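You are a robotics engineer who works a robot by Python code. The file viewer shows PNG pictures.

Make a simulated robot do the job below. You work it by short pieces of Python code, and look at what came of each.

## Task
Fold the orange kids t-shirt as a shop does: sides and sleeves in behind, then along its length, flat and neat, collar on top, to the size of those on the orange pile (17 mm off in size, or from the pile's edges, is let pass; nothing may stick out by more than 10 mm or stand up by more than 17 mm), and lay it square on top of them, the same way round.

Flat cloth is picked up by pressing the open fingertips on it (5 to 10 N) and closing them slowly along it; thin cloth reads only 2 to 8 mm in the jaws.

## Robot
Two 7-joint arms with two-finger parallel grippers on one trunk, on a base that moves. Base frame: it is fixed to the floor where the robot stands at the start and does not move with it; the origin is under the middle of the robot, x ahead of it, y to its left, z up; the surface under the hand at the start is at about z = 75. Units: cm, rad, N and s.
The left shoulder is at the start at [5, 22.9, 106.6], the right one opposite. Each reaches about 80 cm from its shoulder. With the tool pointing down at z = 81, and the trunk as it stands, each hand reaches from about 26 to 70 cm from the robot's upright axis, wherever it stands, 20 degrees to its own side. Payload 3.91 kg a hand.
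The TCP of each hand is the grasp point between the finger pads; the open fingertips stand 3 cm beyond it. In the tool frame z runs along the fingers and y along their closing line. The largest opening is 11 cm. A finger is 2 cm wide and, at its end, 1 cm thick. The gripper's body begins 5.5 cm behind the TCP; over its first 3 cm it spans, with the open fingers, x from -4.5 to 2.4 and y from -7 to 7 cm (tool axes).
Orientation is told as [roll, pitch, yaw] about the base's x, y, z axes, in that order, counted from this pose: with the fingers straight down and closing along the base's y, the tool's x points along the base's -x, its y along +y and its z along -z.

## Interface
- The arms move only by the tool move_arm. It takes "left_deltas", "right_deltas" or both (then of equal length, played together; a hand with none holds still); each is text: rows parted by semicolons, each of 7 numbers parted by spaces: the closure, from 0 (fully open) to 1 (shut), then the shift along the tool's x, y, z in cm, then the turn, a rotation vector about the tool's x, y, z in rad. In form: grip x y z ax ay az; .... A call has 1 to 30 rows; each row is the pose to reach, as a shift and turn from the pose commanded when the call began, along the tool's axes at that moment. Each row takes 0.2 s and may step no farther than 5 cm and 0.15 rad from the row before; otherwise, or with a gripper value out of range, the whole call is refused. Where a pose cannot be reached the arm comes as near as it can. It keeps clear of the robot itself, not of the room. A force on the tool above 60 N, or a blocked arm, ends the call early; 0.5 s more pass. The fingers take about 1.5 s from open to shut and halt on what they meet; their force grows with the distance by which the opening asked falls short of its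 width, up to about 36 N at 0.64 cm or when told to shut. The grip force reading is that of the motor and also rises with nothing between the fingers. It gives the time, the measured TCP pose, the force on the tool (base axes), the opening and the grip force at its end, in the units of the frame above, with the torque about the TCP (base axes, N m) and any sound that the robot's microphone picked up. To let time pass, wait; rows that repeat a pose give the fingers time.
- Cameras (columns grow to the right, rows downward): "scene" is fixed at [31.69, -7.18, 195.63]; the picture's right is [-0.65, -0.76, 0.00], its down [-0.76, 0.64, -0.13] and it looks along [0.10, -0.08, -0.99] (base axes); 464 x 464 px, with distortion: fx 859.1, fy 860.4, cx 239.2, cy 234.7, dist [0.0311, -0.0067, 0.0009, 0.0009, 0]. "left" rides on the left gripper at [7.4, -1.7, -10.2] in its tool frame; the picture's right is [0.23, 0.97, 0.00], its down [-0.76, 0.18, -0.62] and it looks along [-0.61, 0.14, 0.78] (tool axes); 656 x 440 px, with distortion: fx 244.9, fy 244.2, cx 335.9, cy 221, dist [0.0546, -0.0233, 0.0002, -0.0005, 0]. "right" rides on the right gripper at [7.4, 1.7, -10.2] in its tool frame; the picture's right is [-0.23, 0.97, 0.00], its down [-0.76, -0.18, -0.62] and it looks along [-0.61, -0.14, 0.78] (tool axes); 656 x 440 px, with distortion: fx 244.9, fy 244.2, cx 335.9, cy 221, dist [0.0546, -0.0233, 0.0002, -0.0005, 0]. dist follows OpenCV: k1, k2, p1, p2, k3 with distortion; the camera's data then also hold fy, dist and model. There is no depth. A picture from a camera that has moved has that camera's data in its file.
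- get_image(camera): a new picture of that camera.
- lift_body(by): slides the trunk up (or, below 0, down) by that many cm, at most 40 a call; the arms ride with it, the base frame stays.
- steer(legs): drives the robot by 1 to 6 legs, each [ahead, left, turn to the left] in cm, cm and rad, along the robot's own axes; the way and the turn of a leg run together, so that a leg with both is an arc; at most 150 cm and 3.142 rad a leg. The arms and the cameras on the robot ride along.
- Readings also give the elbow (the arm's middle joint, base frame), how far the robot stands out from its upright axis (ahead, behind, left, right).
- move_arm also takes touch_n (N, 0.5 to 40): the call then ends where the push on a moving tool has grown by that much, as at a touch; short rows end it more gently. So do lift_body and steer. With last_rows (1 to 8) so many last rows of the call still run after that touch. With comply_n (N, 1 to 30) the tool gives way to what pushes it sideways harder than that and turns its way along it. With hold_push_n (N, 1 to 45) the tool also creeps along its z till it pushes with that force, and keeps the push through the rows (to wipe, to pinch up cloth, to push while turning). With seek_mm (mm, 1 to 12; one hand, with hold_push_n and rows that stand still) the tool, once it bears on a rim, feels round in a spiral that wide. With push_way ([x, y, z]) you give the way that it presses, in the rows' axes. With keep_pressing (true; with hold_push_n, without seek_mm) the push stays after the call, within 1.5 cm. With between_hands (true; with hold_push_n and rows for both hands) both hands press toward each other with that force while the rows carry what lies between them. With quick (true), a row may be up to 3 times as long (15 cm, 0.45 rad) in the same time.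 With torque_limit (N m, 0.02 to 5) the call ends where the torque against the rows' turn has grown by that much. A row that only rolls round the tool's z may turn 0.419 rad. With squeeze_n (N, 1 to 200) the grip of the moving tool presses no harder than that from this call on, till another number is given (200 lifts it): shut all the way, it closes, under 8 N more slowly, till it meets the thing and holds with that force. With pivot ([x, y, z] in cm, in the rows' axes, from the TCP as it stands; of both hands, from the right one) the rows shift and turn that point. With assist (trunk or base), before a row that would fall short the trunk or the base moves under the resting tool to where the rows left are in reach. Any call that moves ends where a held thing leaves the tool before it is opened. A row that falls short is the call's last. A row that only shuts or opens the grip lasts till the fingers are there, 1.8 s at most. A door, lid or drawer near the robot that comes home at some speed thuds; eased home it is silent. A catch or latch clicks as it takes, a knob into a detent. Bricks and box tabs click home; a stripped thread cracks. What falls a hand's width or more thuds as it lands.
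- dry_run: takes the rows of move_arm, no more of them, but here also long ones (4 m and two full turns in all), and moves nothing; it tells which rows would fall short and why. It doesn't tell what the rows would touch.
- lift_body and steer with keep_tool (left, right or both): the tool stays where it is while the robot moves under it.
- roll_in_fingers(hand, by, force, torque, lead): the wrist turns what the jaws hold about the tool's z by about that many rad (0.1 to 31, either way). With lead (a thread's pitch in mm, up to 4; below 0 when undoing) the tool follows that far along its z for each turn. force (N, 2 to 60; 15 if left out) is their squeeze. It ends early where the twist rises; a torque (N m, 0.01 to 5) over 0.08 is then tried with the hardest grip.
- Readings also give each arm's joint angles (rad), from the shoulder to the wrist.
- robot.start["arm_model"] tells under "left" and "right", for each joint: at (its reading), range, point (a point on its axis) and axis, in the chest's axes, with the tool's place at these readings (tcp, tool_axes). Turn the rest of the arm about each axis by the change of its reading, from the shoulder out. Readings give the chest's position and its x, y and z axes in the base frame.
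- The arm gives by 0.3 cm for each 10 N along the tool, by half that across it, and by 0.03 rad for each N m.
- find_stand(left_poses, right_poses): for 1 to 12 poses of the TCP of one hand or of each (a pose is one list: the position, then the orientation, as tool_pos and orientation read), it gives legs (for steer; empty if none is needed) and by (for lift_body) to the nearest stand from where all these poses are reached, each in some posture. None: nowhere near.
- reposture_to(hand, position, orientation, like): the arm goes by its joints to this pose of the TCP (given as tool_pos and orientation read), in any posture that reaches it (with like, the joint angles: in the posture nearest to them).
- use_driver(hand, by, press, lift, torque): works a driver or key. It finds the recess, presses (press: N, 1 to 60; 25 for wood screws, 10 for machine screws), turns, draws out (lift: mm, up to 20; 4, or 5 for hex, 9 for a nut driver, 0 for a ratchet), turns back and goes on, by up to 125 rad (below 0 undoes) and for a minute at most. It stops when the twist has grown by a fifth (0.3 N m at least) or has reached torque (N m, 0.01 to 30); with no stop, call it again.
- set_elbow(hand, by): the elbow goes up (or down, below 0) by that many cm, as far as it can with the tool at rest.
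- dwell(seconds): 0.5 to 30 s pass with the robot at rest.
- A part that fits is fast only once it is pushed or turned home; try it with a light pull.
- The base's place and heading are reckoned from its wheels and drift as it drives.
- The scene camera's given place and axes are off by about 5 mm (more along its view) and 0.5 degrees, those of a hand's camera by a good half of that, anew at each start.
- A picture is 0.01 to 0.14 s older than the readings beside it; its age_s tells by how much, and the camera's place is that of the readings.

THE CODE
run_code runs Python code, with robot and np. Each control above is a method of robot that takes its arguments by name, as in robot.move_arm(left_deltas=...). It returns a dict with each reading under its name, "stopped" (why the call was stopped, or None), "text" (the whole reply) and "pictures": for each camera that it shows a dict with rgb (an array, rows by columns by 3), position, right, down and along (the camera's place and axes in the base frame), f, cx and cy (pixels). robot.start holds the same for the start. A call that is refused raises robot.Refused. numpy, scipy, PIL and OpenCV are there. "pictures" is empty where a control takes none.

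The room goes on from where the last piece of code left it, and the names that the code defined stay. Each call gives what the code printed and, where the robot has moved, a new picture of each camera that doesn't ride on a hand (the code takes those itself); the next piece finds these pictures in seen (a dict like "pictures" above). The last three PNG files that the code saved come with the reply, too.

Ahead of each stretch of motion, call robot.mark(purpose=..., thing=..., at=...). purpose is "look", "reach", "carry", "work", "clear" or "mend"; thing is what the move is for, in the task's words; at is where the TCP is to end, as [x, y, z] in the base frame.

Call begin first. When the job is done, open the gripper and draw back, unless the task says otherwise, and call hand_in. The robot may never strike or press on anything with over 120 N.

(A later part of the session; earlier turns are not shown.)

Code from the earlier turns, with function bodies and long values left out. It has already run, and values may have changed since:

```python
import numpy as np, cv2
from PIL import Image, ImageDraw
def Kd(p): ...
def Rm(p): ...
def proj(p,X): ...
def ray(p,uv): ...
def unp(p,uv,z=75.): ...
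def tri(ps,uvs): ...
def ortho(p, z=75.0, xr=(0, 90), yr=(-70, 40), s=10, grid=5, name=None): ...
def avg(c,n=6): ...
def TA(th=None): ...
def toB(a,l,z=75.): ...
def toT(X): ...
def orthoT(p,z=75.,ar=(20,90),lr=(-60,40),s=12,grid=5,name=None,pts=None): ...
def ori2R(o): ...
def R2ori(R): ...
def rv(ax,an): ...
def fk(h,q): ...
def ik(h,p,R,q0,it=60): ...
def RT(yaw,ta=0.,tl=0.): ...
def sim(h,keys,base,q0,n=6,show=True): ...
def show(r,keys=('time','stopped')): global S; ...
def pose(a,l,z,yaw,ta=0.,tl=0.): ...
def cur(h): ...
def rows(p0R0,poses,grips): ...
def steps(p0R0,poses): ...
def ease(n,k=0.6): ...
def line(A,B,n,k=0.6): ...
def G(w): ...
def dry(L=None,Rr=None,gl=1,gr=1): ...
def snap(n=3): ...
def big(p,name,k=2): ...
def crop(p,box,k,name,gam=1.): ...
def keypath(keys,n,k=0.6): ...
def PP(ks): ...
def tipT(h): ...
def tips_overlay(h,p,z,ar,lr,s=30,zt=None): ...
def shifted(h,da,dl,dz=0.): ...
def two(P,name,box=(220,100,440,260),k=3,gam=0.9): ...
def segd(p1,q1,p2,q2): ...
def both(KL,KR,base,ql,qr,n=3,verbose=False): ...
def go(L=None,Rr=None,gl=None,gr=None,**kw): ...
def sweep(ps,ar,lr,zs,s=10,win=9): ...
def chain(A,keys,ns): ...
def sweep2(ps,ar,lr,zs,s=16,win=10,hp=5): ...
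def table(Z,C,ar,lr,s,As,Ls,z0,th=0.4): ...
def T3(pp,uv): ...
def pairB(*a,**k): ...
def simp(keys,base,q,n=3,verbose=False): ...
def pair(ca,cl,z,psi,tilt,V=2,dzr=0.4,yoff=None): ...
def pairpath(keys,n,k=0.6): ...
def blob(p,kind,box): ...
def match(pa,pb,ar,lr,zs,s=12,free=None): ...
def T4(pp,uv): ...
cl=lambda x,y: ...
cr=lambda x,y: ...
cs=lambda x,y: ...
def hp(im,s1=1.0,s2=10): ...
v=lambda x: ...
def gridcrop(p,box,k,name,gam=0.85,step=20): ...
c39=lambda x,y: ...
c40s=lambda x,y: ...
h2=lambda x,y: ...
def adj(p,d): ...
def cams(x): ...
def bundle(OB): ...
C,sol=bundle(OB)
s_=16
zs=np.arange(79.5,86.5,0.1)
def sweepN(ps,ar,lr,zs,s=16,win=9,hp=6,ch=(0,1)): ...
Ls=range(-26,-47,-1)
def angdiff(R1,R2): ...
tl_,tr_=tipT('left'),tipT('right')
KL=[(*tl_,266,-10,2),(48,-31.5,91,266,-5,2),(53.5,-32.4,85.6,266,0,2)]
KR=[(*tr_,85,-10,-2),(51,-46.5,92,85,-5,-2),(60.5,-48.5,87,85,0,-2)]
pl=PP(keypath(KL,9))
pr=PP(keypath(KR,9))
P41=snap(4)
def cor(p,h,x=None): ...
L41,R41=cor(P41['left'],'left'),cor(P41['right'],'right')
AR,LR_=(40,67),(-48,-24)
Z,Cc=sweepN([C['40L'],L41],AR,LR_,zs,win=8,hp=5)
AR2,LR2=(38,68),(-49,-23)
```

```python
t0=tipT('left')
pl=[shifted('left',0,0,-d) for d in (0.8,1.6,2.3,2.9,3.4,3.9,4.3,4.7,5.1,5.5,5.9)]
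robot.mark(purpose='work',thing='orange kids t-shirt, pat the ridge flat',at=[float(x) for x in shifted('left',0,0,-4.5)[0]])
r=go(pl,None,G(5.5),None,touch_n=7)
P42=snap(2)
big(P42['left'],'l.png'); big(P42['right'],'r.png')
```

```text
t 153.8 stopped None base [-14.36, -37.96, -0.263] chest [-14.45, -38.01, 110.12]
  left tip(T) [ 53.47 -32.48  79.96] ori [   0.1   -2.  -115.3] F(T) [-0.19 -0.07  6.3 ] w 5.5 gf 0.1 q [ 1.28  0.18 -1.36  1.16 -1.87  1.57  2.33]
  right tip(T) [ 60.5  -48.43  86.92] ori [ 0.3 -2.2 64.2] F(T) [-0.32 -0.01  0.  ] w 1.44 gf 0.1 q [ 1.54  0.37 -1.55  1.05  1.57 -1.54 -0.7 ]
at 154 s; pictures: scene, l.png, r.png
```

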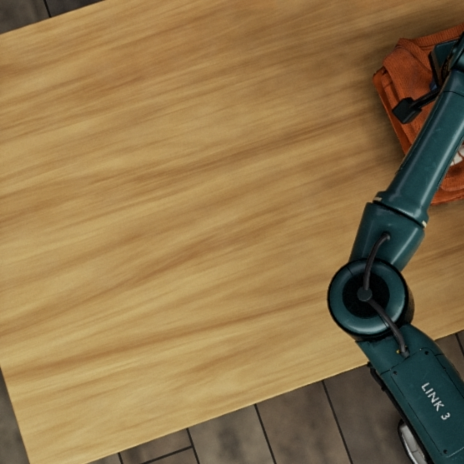

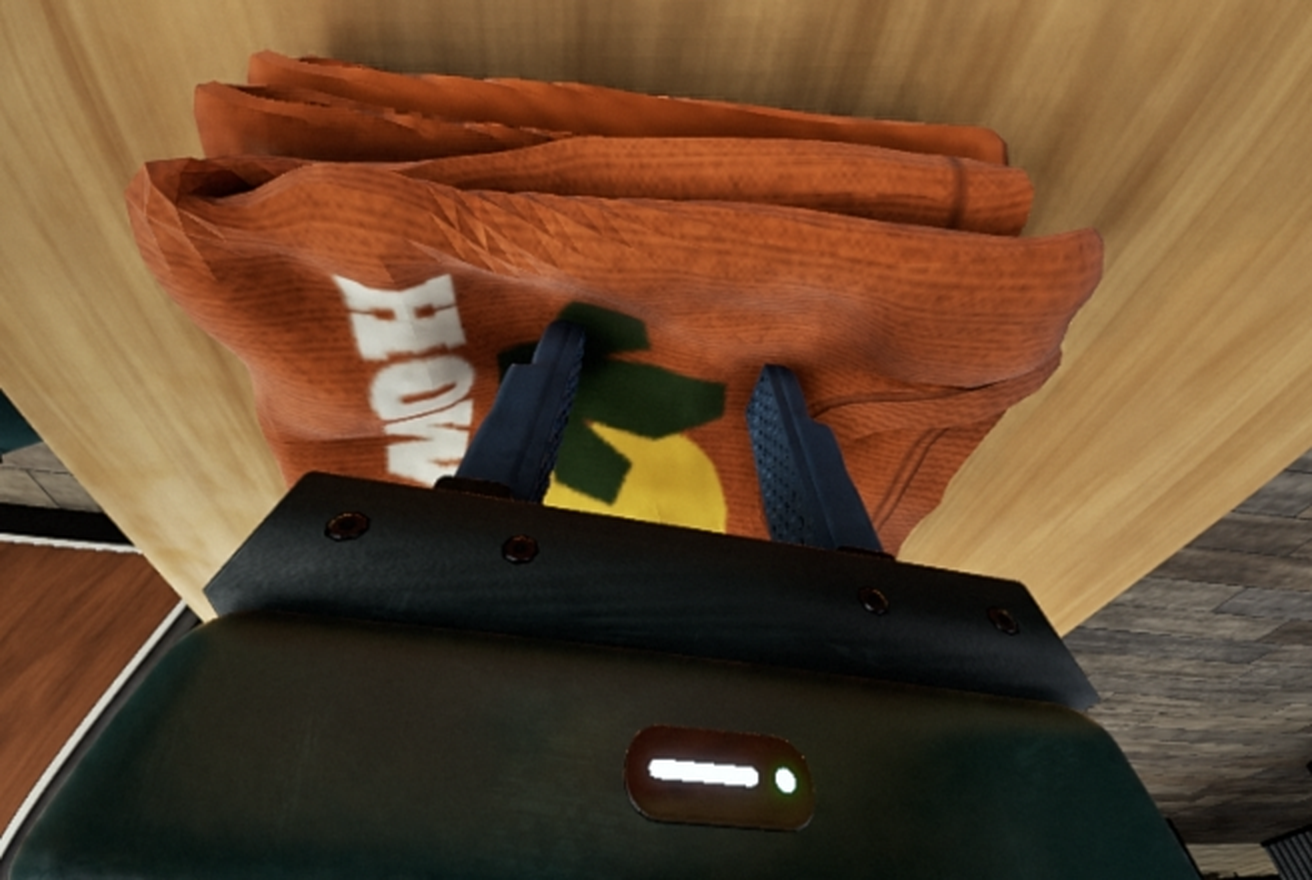

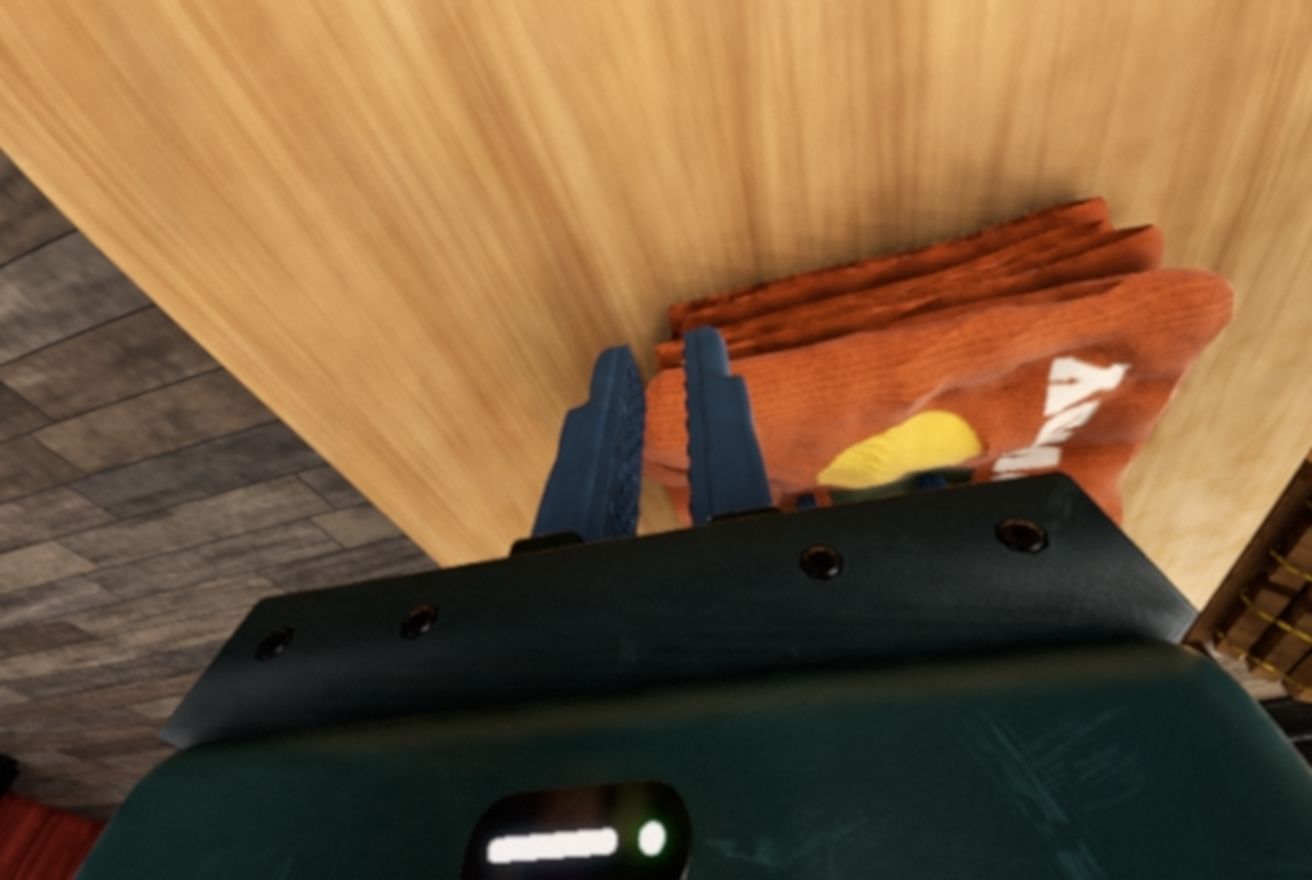

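```python
tr_=tipT('right')
KR=[(*tr_,85,0,-2),(60.5,-48.3,83.2,85,0,-2),(60.5,-47.7,81.5,86,0,-2),(60.5,-46.8,81.25,87,0,-2),(60.5,-45.7,81.25,88,0,-2)]
pr=PP(keypath(KR,11))
robot.mark(purpose='work',thing='orange kids t-shirt, square its side to the pile',at=[float(x) for x in pr[-1][0]])
r=go(None,pr,None,G(1.5))
P43=snap(2)
big(P43['left'],'l.png'); big(P43['right'],'r.png')
```

```text
t 156.6 stopped None base [-14.36, -37.96, -0.263] chest [-14.41, -38.04, 110.38]
  left tip(T) [ 53.44 -32.46  79.9 ] ori [   0.1   -2.  -115.3] F(T) [-0.15 -0.17  4.8 ] w 5.5 gf 0.0 q [ 1.28  0.18 -1.36  1.15 -1.87  1.56  2.33]
  right tip(T) [ 60.54 -45.66  81.29] ori [ 0.1 -2.  66.9] F(T) [-0.4  -0.37 -0.2 ] w 1.44 gf 0.0 q [ 1.45  0.27 -1.58  0.95  1.52 -1.44 -0.75]
at 157 s; pictures: scene, l.png, r.png
```

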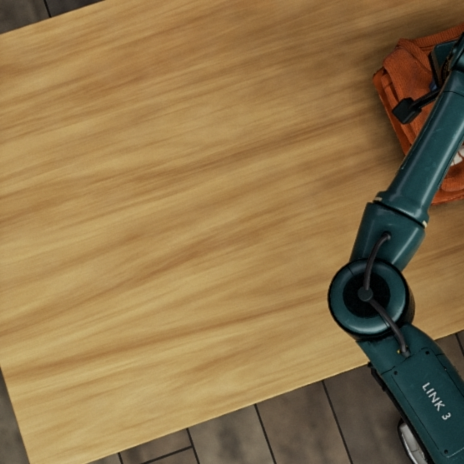

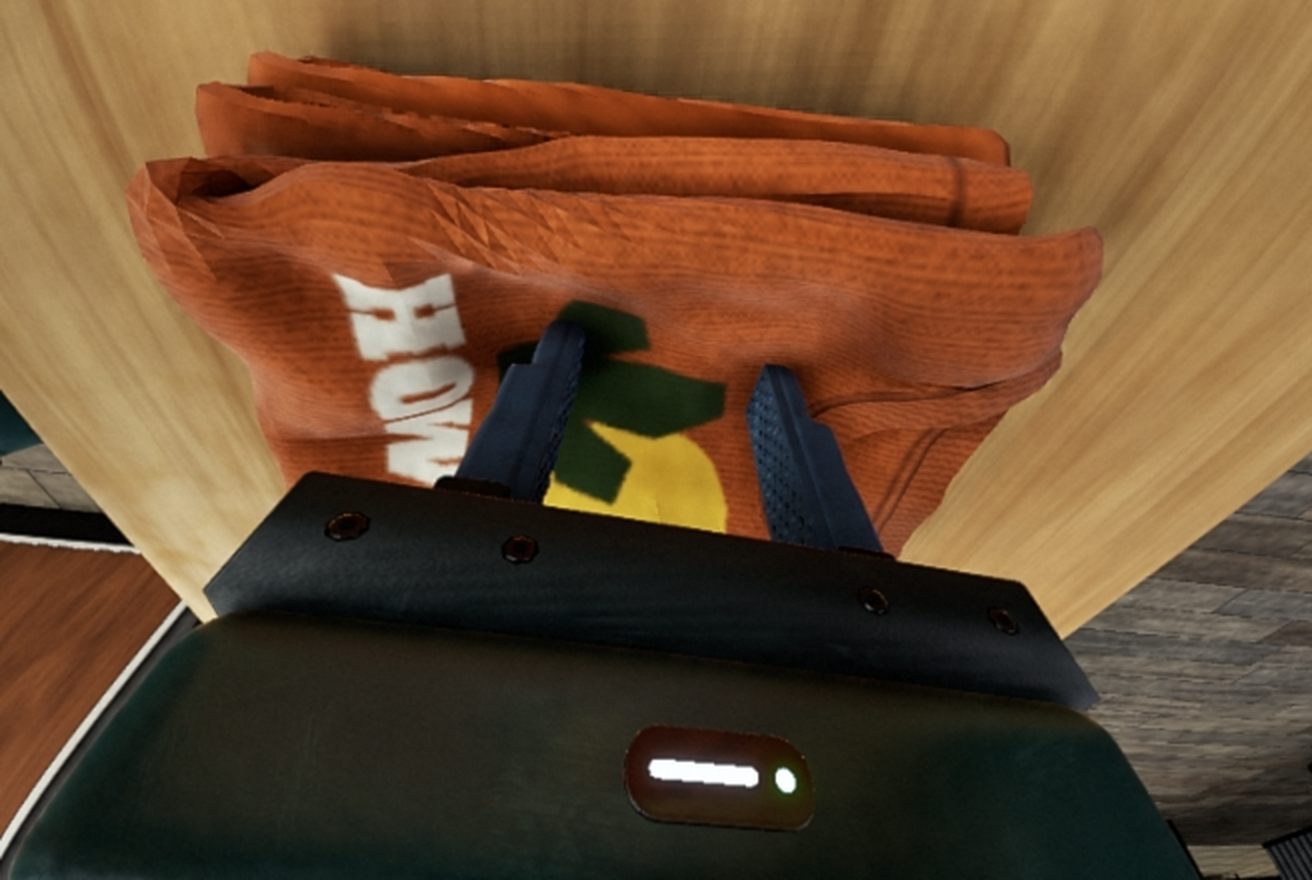

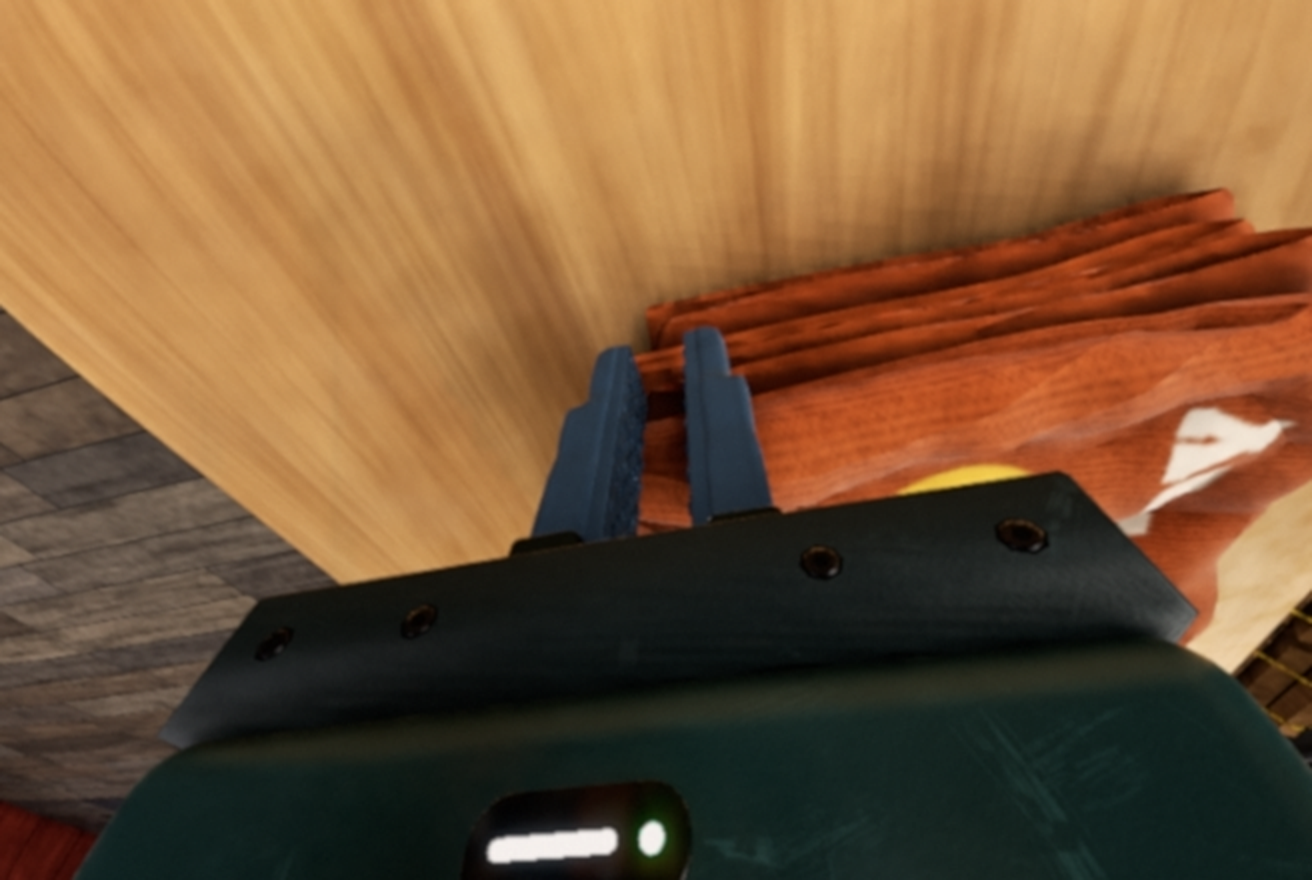

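```python
tl_=tipT('left')
pl=PP(keypath([(*tl_,266,0,2),(53.47,-32.43,83,266,0,2),(53.48,-32.42,85.9,266,0,2)],6))
robot.mark(purpose='clear',thing='orange kids t-shirt',at=[float(x) for x in pl[-1][0]])
r=go(pl,None,G(5.5),None)
P44=snap(4)
big(P44['left'],'l.png'); big(P44['right'],'r.png'); crop(P44['scene'],(344,0,464,220),4.5,'s.png',0.8)
```

```text
t 158.2 stopped None base [-14.36, -37.96, -0.263] chest [-14.37, -38.05, 110.38]
  left tip(T) [ 53.48 -32.41  85.67] ori [   0.1   -2.  -114.8] F(T) [-0.37 -0.14 -0.3 ] w 5.5 gf 0.1 q [ 1.36  0.19 -1.32  1.19 -1.81  1.66  2.37]
  right tip(T) [ 60.55 -45.7   81.27] ori [ 0.1 -2.  66.9] F(T) [-0.15 -0.17 -0.2 ] w 1.44 gf 0.1 q [ 1.45  0.27 -1.58  0.95  1.52 -1.44 -0.75]
at 158 s; pictures: scene, l.png, r.png, s.png
```

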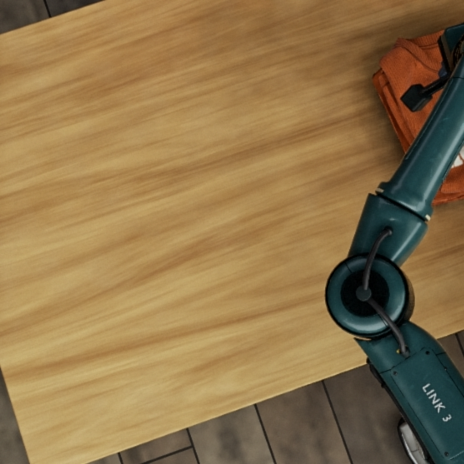

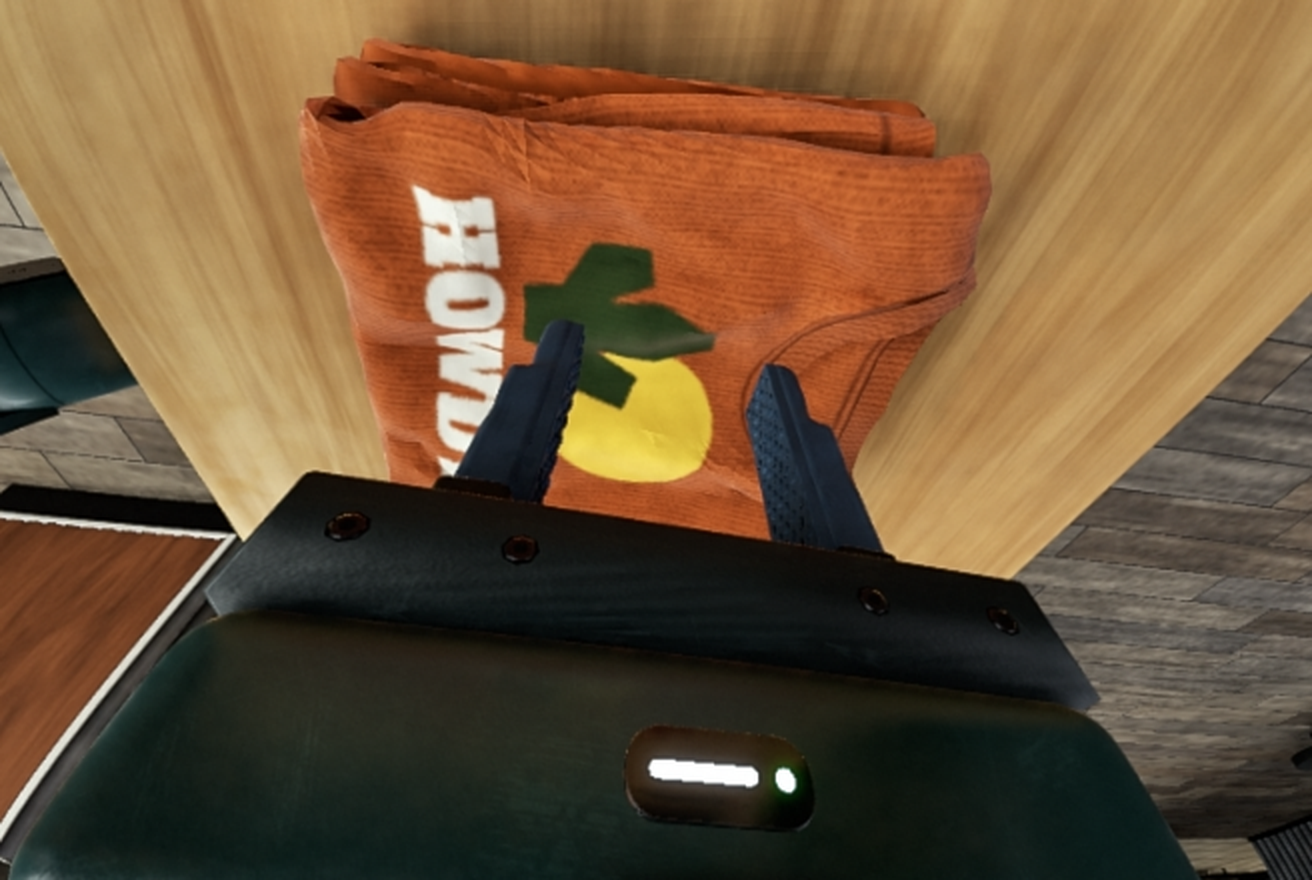

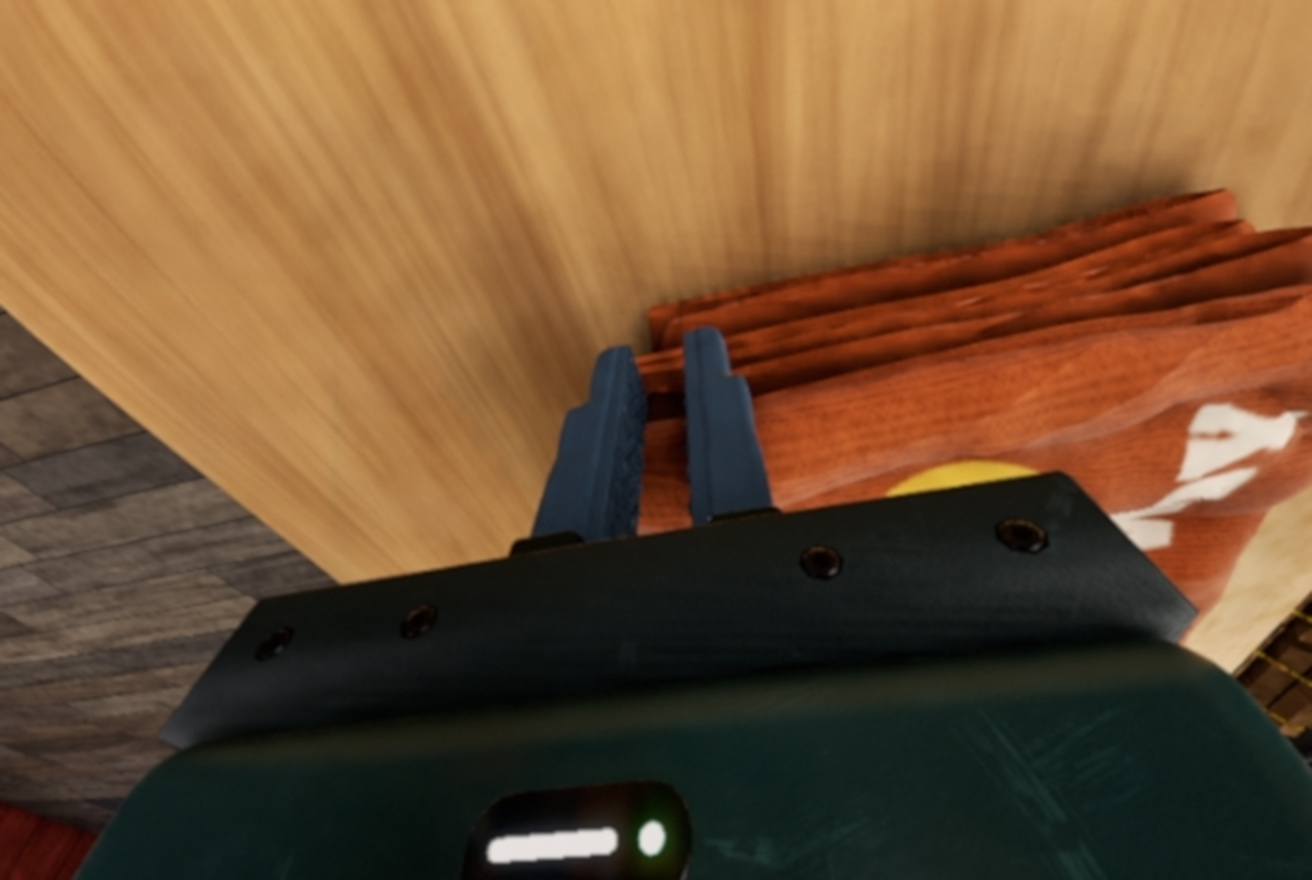

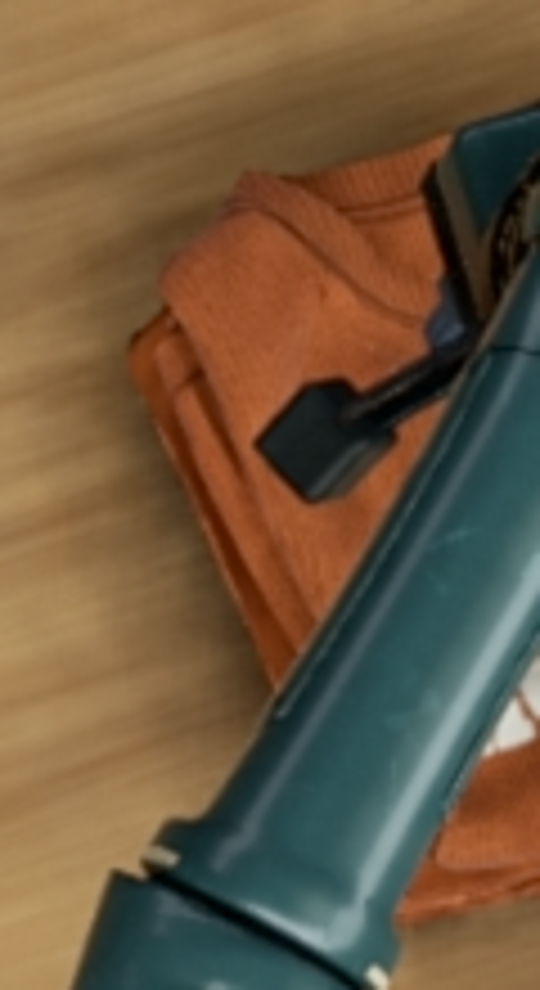

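```python
L44,R44,S44=cor(P44['left'],'left'),cor(P44['right'],'right'),cor(P44['scene'],'scene')
S41=cor(P41['scene'],'scene')
A2,L2=(40,67),(-36,-23)
Image.fromarray(np.hstack([orthoT(L41,81.4,A2,L2,30,grid=1),orthoT(L44,81.4,A2,L2,30,grid=1),orthoT(S41,81.4,A2,L2,30,grid=1),orthoT(S44,81.4,A2,L2,30,grid=1)])).save('a.png')
gridcrop(P44['left'],(140,10,510,150),4,'l.png'); gridcrop(P44['scene'],(364,20,444,160),8,'s.png')
```

```text
at 158 s; pictures: a.png, l.png, s.png
```

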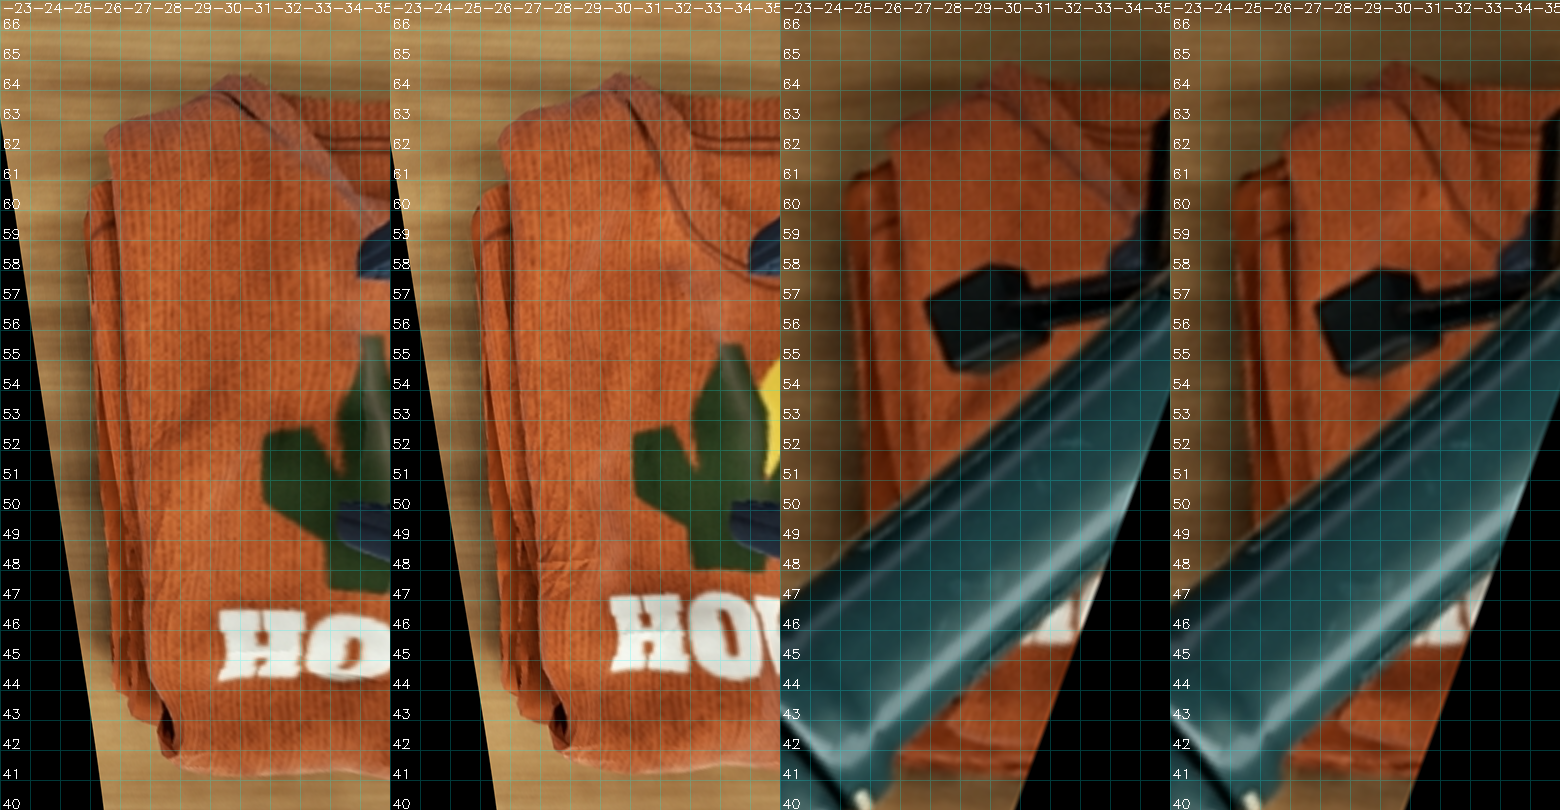

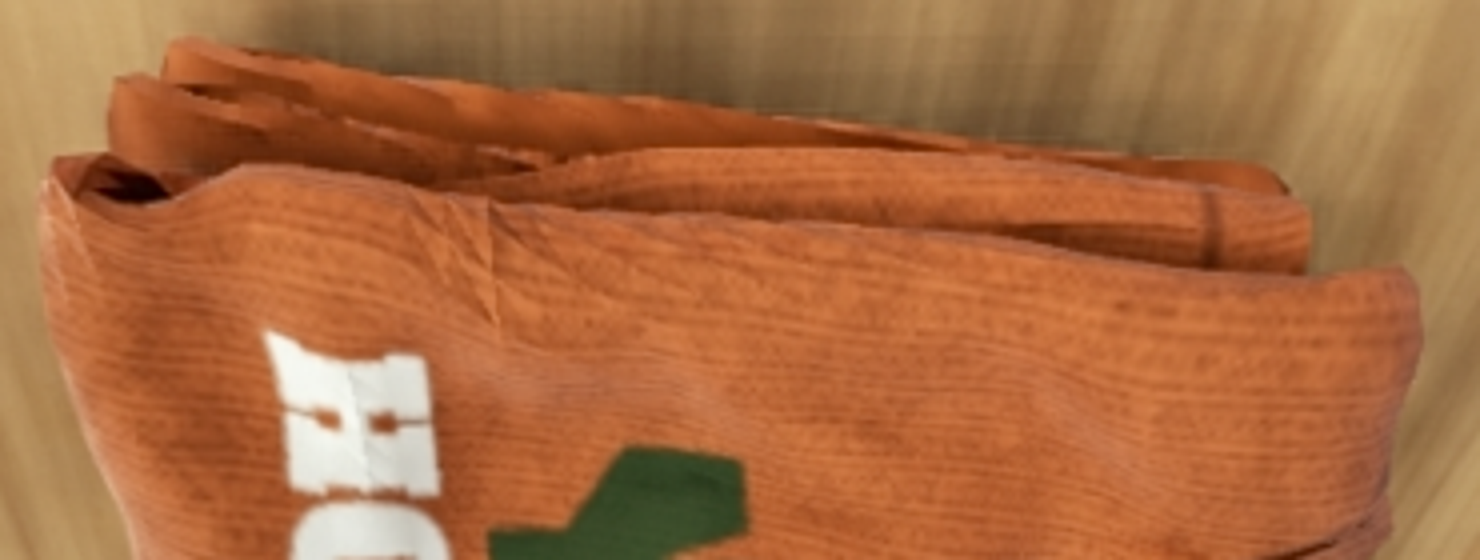

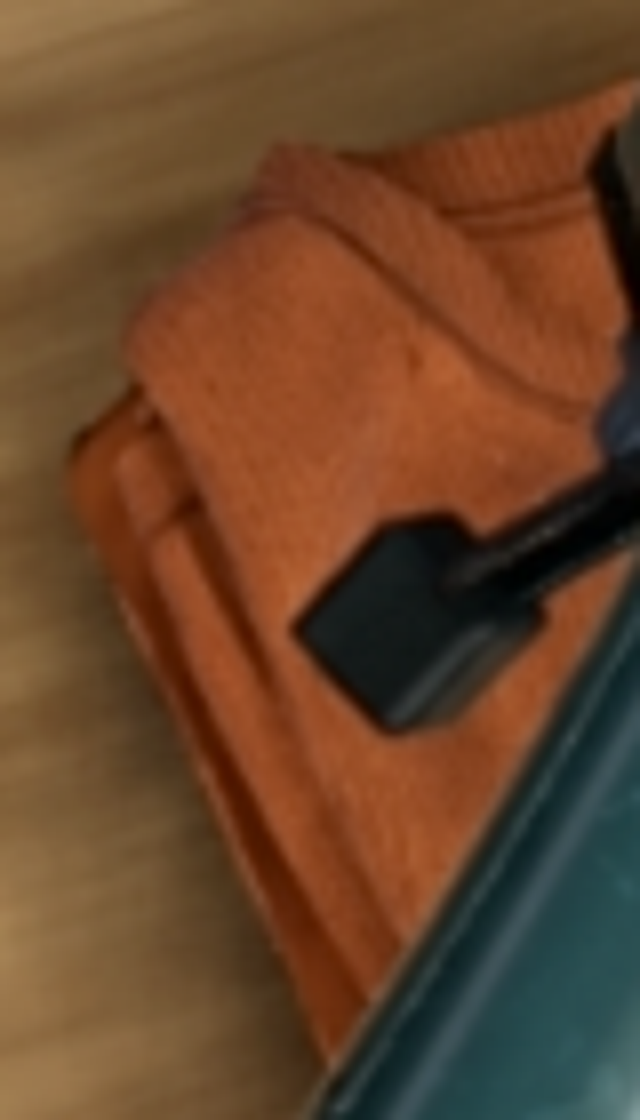

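```python
tl_=tipT('left')
KL=[(*tl_,266,0,2),(55,-28,85.9,268,0,2),(56.8,-24.0,84.6,271,0,2),(57.3,-23.2,81.6,272,0,2),(57.3,-23.8,80.2,272,0,2),(57.3,-25.2,80.1,272,0,2)]
ks=keypath(KL,16); print(np.round(ks,1))
pl=PP(ks)
dry(pl,None,G(3.2),1)
```

```text
[[ 53.6 -31.9  85.7 266.2   0.    2. ]
 [ 53.8 -31.3  85.8 266.4   0.    2. ]
 [ 54.1 -30.5  85.9 266.7   0.    2. ]
 [ 54.4 -29.6  85.9 267.1   0.    2. ]
 [ 54.8 -28.6  85.9 267.6   0.    2. ]
 [ 55.2 -27.6  85.9 268.3   0.    2. ]
 [ 55.7 -26.3  85.7 269.1   0.    2. ]
 [ 56.3 -25.1  85.3 270.1   0.    2. ]
 [ 56.7 -24.1  84.7 270.8   0.    2. ]
 [ 57.  -23.7  84.  271.4   0.    2. ]
 [ 57.2 -23.3  82.7 271.8   0.    2. ]
 [ 57.3 -23.2  81.6 272.    0.    2. ]
 [ 57.3 -23.5  80.5 272.    0.    2. ]
 [ 57.3 -24.   80.2 272.    0.    2. ]
 [ 57.3 -24.6  80.1 272.    0.    2. ]
 [ 57.3 -25.2  80.1 272.    0.    2. ]]
L steps [1.41 0.02]
every row is in reach
at 158 s; pictures: scene
```

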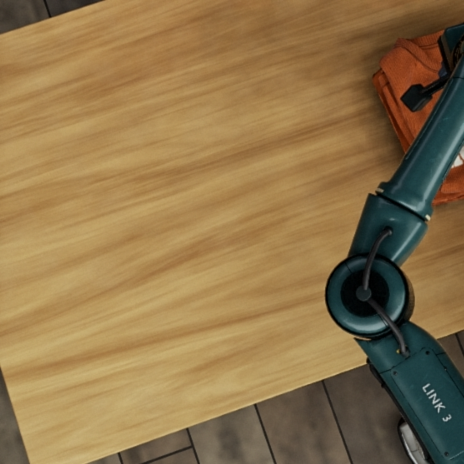

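```python
robot.mark(purpose='work',thing='orange kids t-shirt, square its side to the pile',at=[float(x) for x in pl[-1][0]])
r=go(pl,None,G(3.2),None)
P45=snap(4)
big(P45['left'],'l.png'); big(P45['right'],'r.png'); gridcrop(P45['scene'],(344,0,464,220),4.5,'s.png')
```

```text
t 161.8 stopped None base [-14.36, -37.96, -0.263] chest [-14.37, -38.05, 110.38]
  left tip(T) [ 57.36 -25.22  80.  ] ori [  -0.2   -2.1 -109.2] F(T) [-0.33  0.3  -0.1 ] w 3.2 gf 0.1 q [ 1.3   0.24 -1.33  0.98 -1.85  1.54  2.21]
  right tip(T) [ 60.55 -45.7   81.26] ori [ 0.1 -2.  66.9] F(T) [-0.09 -0.04 -0.2 ] w 1.44 gf 0.1 q [ 1.45  0.27 -1.58  0.95  1.52 -1.44 -0.75]
at 162 s; pictures: scene, l.png, r.png, s.png
```

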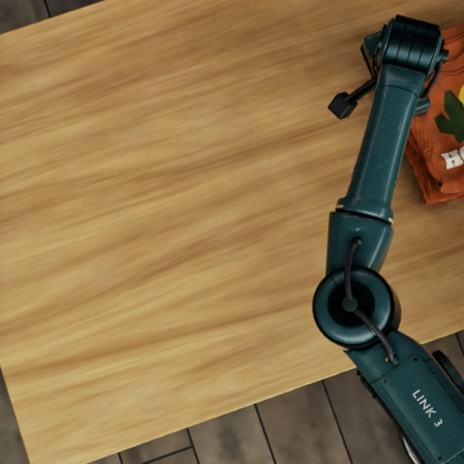

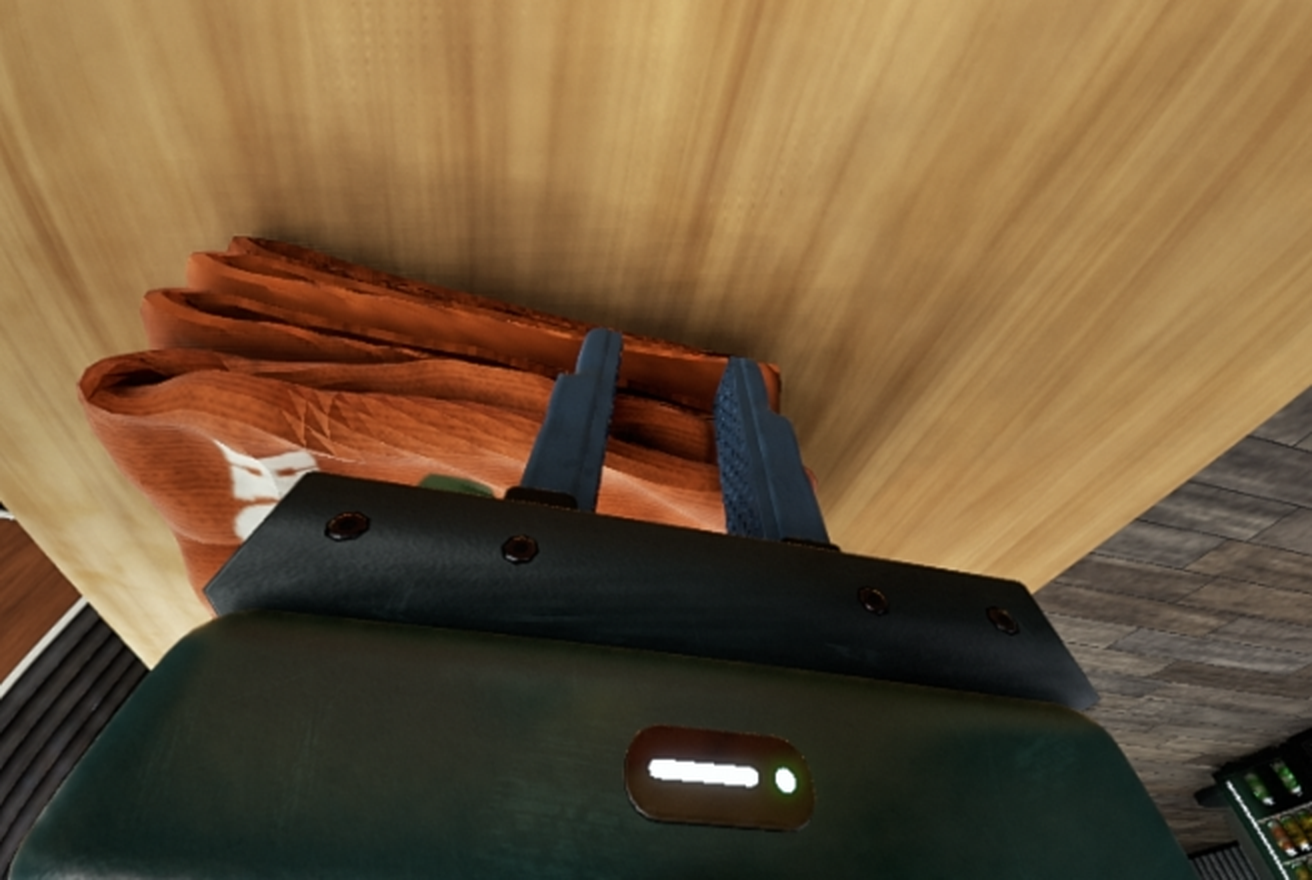

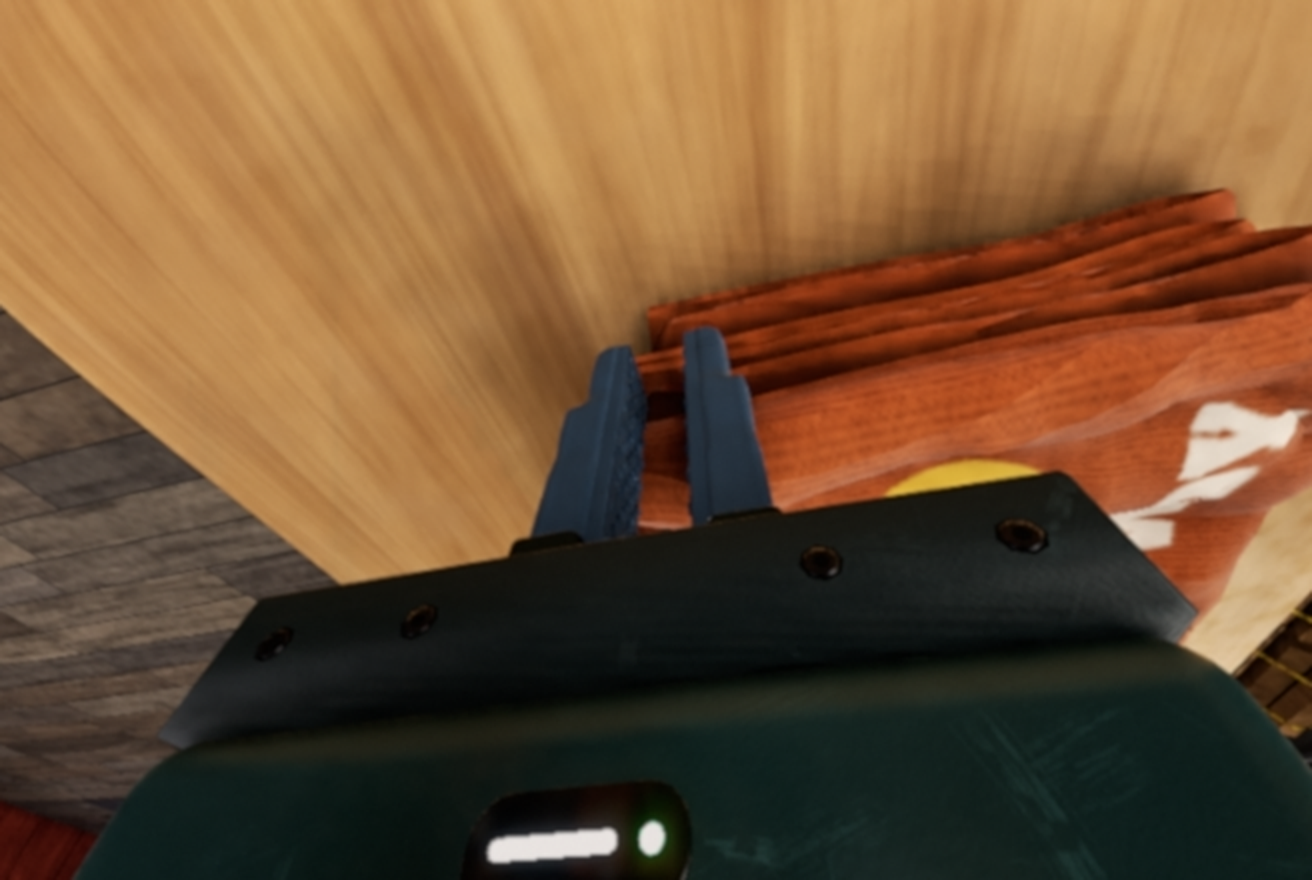

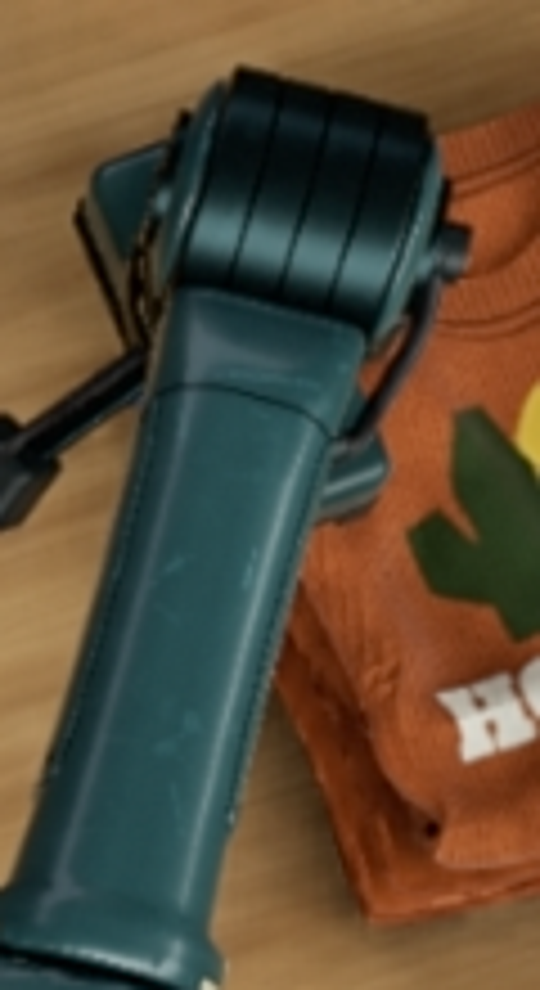

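```python
L45=cor(P45['left'],'left')
gridcrop(P45['left'],(130,120,430,280),5,'l.png',0.75)
A2,L2=(42,64),(-32,-22)
Image.fromarray(np.hstack([orthoT(L45,z,A2,L2,40,grid=1) for z in (80.0,81.2,82.5)])).save('a.png')
print(toT(L45['position']))
```

```text
[ 55.59 -17.72  93.54]
at 162 s; pictures: l.png, a.png
```

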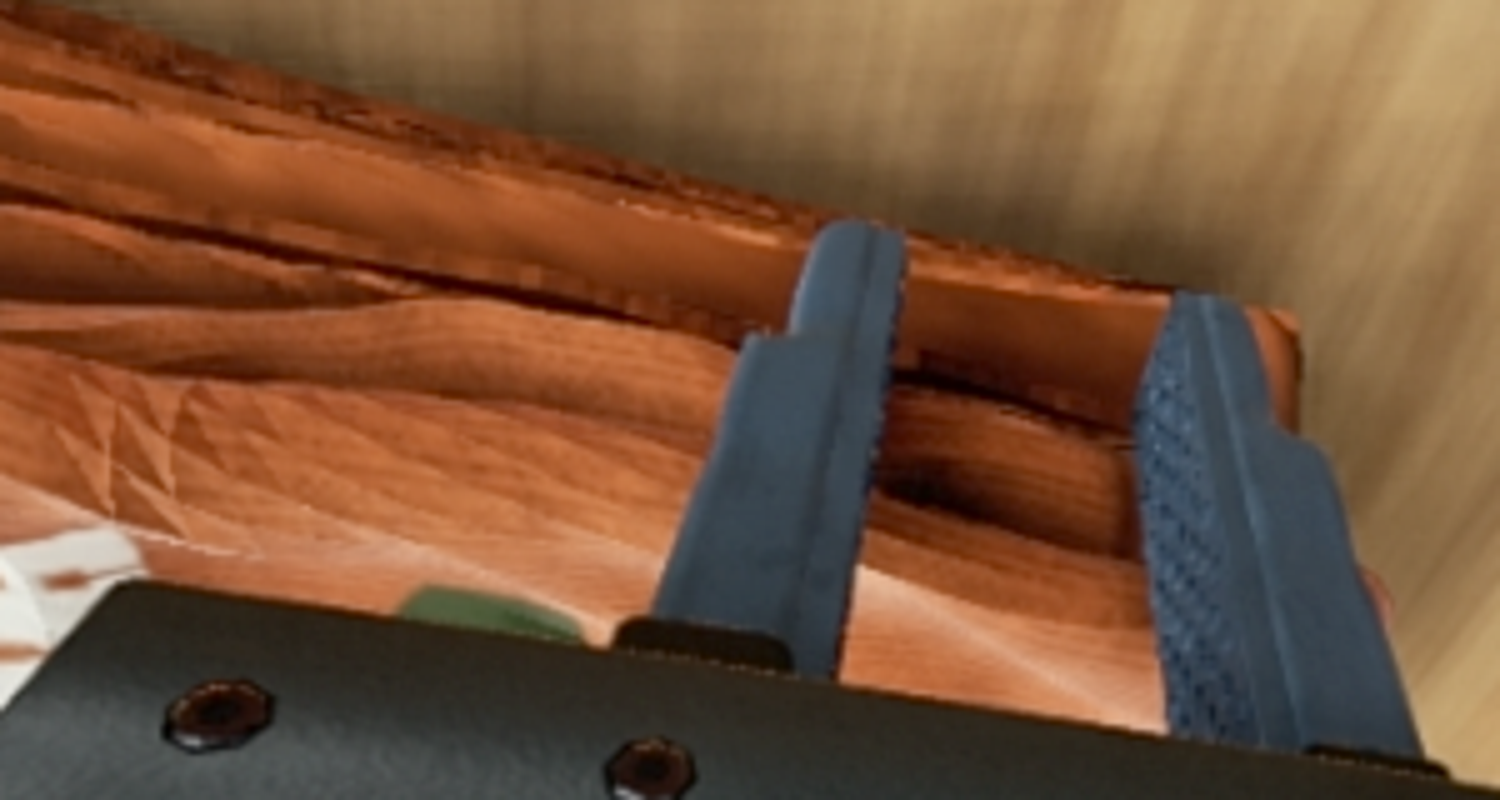

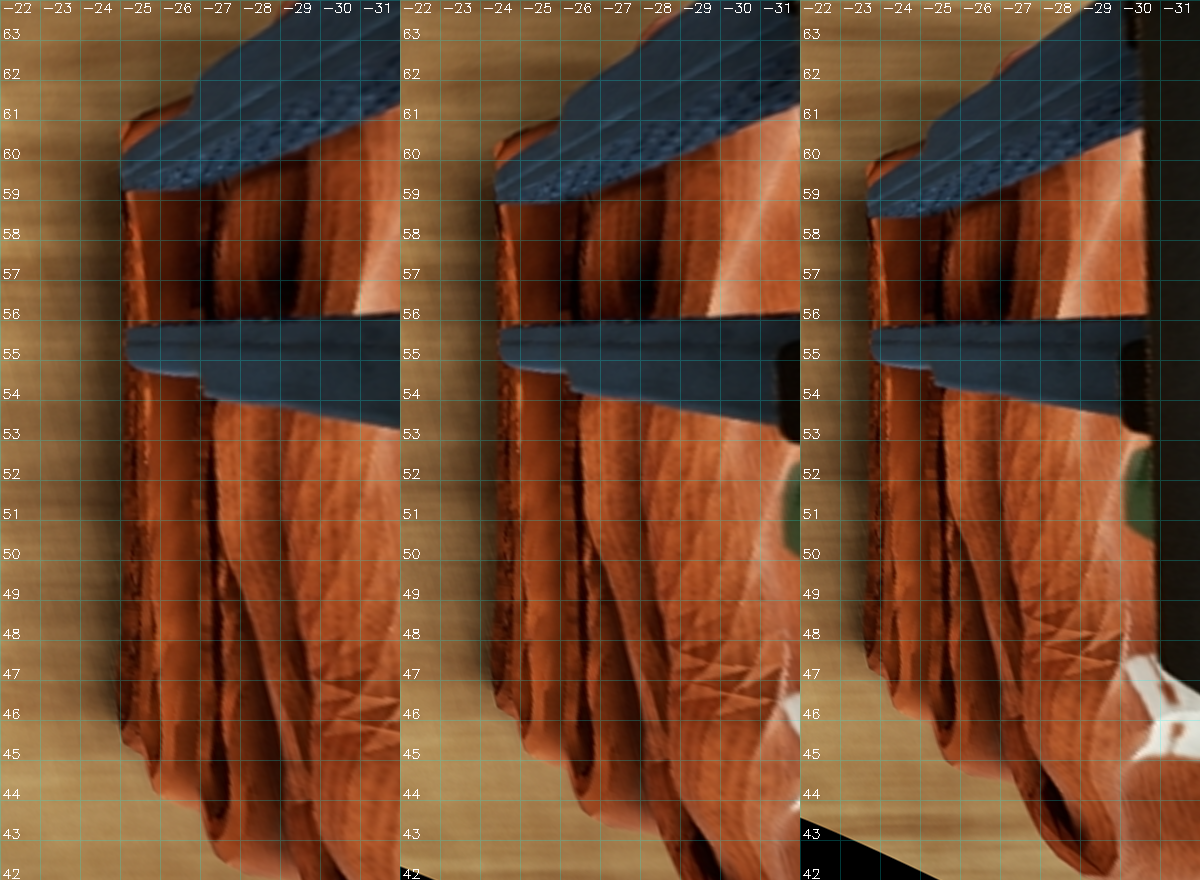

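```python
tl_,tr_=tipT('left'),tipT('right')
KL=[(*tl_,272,0,2),(57.3,-23.9,80.6,272,0,2),(56.8,-23.5,84.5,271,0,2),(55,-26,89.5,269,0,2),(53,-29.5,92,267,0,2)]
KR=[(*tr_,88,0,-2),(60.5,-47.1,81.9,88,0,-2),(60,-47.5,85.5,88,0,-2),(57,-45.5,90,87,0,-2),(53,-42.8,92.4,86,0,-2)]
pl=PP(keypath(KL,12)); pr=PP(keypath(KR,12))
gl=[G(3.2)]*5+[G(11)]*7; gr=[G(1.5)]*5+[G(11)]*7
dry(pl,pr,gl,gr)
```

```text
L steps [1.89 0.01]
R steps [1.94 0.01]
every row is in reach
at 162 s; pictures: scene
```

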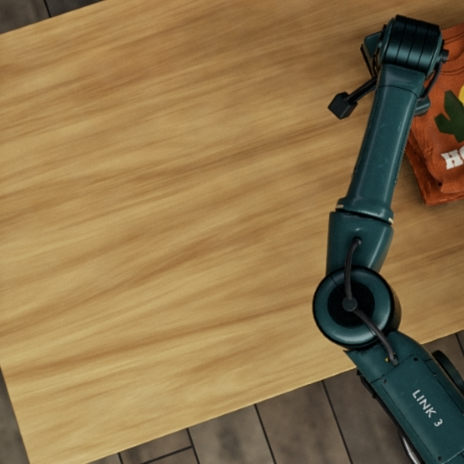

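```python
robot.mark(purpose='clear',thing='orange kids t-shirt',at=[float(x) for x in pl[-1][0]])
r=go(pl,pr,gl,gr)
P46=snap(5)
L46,R46,S46=[cor(P46[h],h) for h in('left','right','scene')]
big(P46['left'],'l.png'); big(P46['right'],'r.png')
AR2,LR2=(38,68),(-49,-23)
Image.fromarray(np.hstack([orthoT(L46,82.3,AR2,LR2,26,grid=2),orthoT(R46,82.3,AR2,LR2,26,grid=2)])).save('a.png')
print(toT(L46['position']),toT(R46['position']))
```

```text
t 165.0 stopped None base [-14.36, -37.96, -0.263] chest [-14.4, -38.04, 110.26]
  left tip(T) [ 52.97 -29.53  92.08] ori [   0.    -1.7 -114. ] F(T) [-0.09 -0.04  0.  ] w 10.96 gf 0.1 q [ 1.46  0.27 -1.27  1.26 -1.74  1.78  2.38]
  right tip(T) [ 53.02 -42.78  92.38] ori [ 0.1 -2.  64.8] F(T) [ 0.07 -0.19 -0.1 ] w 11.0 gf 0.0 q [ 1.62  0.38 -1.52  1.38  1.62 -1.62 -0.39]
[ 51.76 -22.   105.68] [ 50.55 -49.98 104.68]
at 165 s; pictures: scene, l.png, r.png, a.png
```

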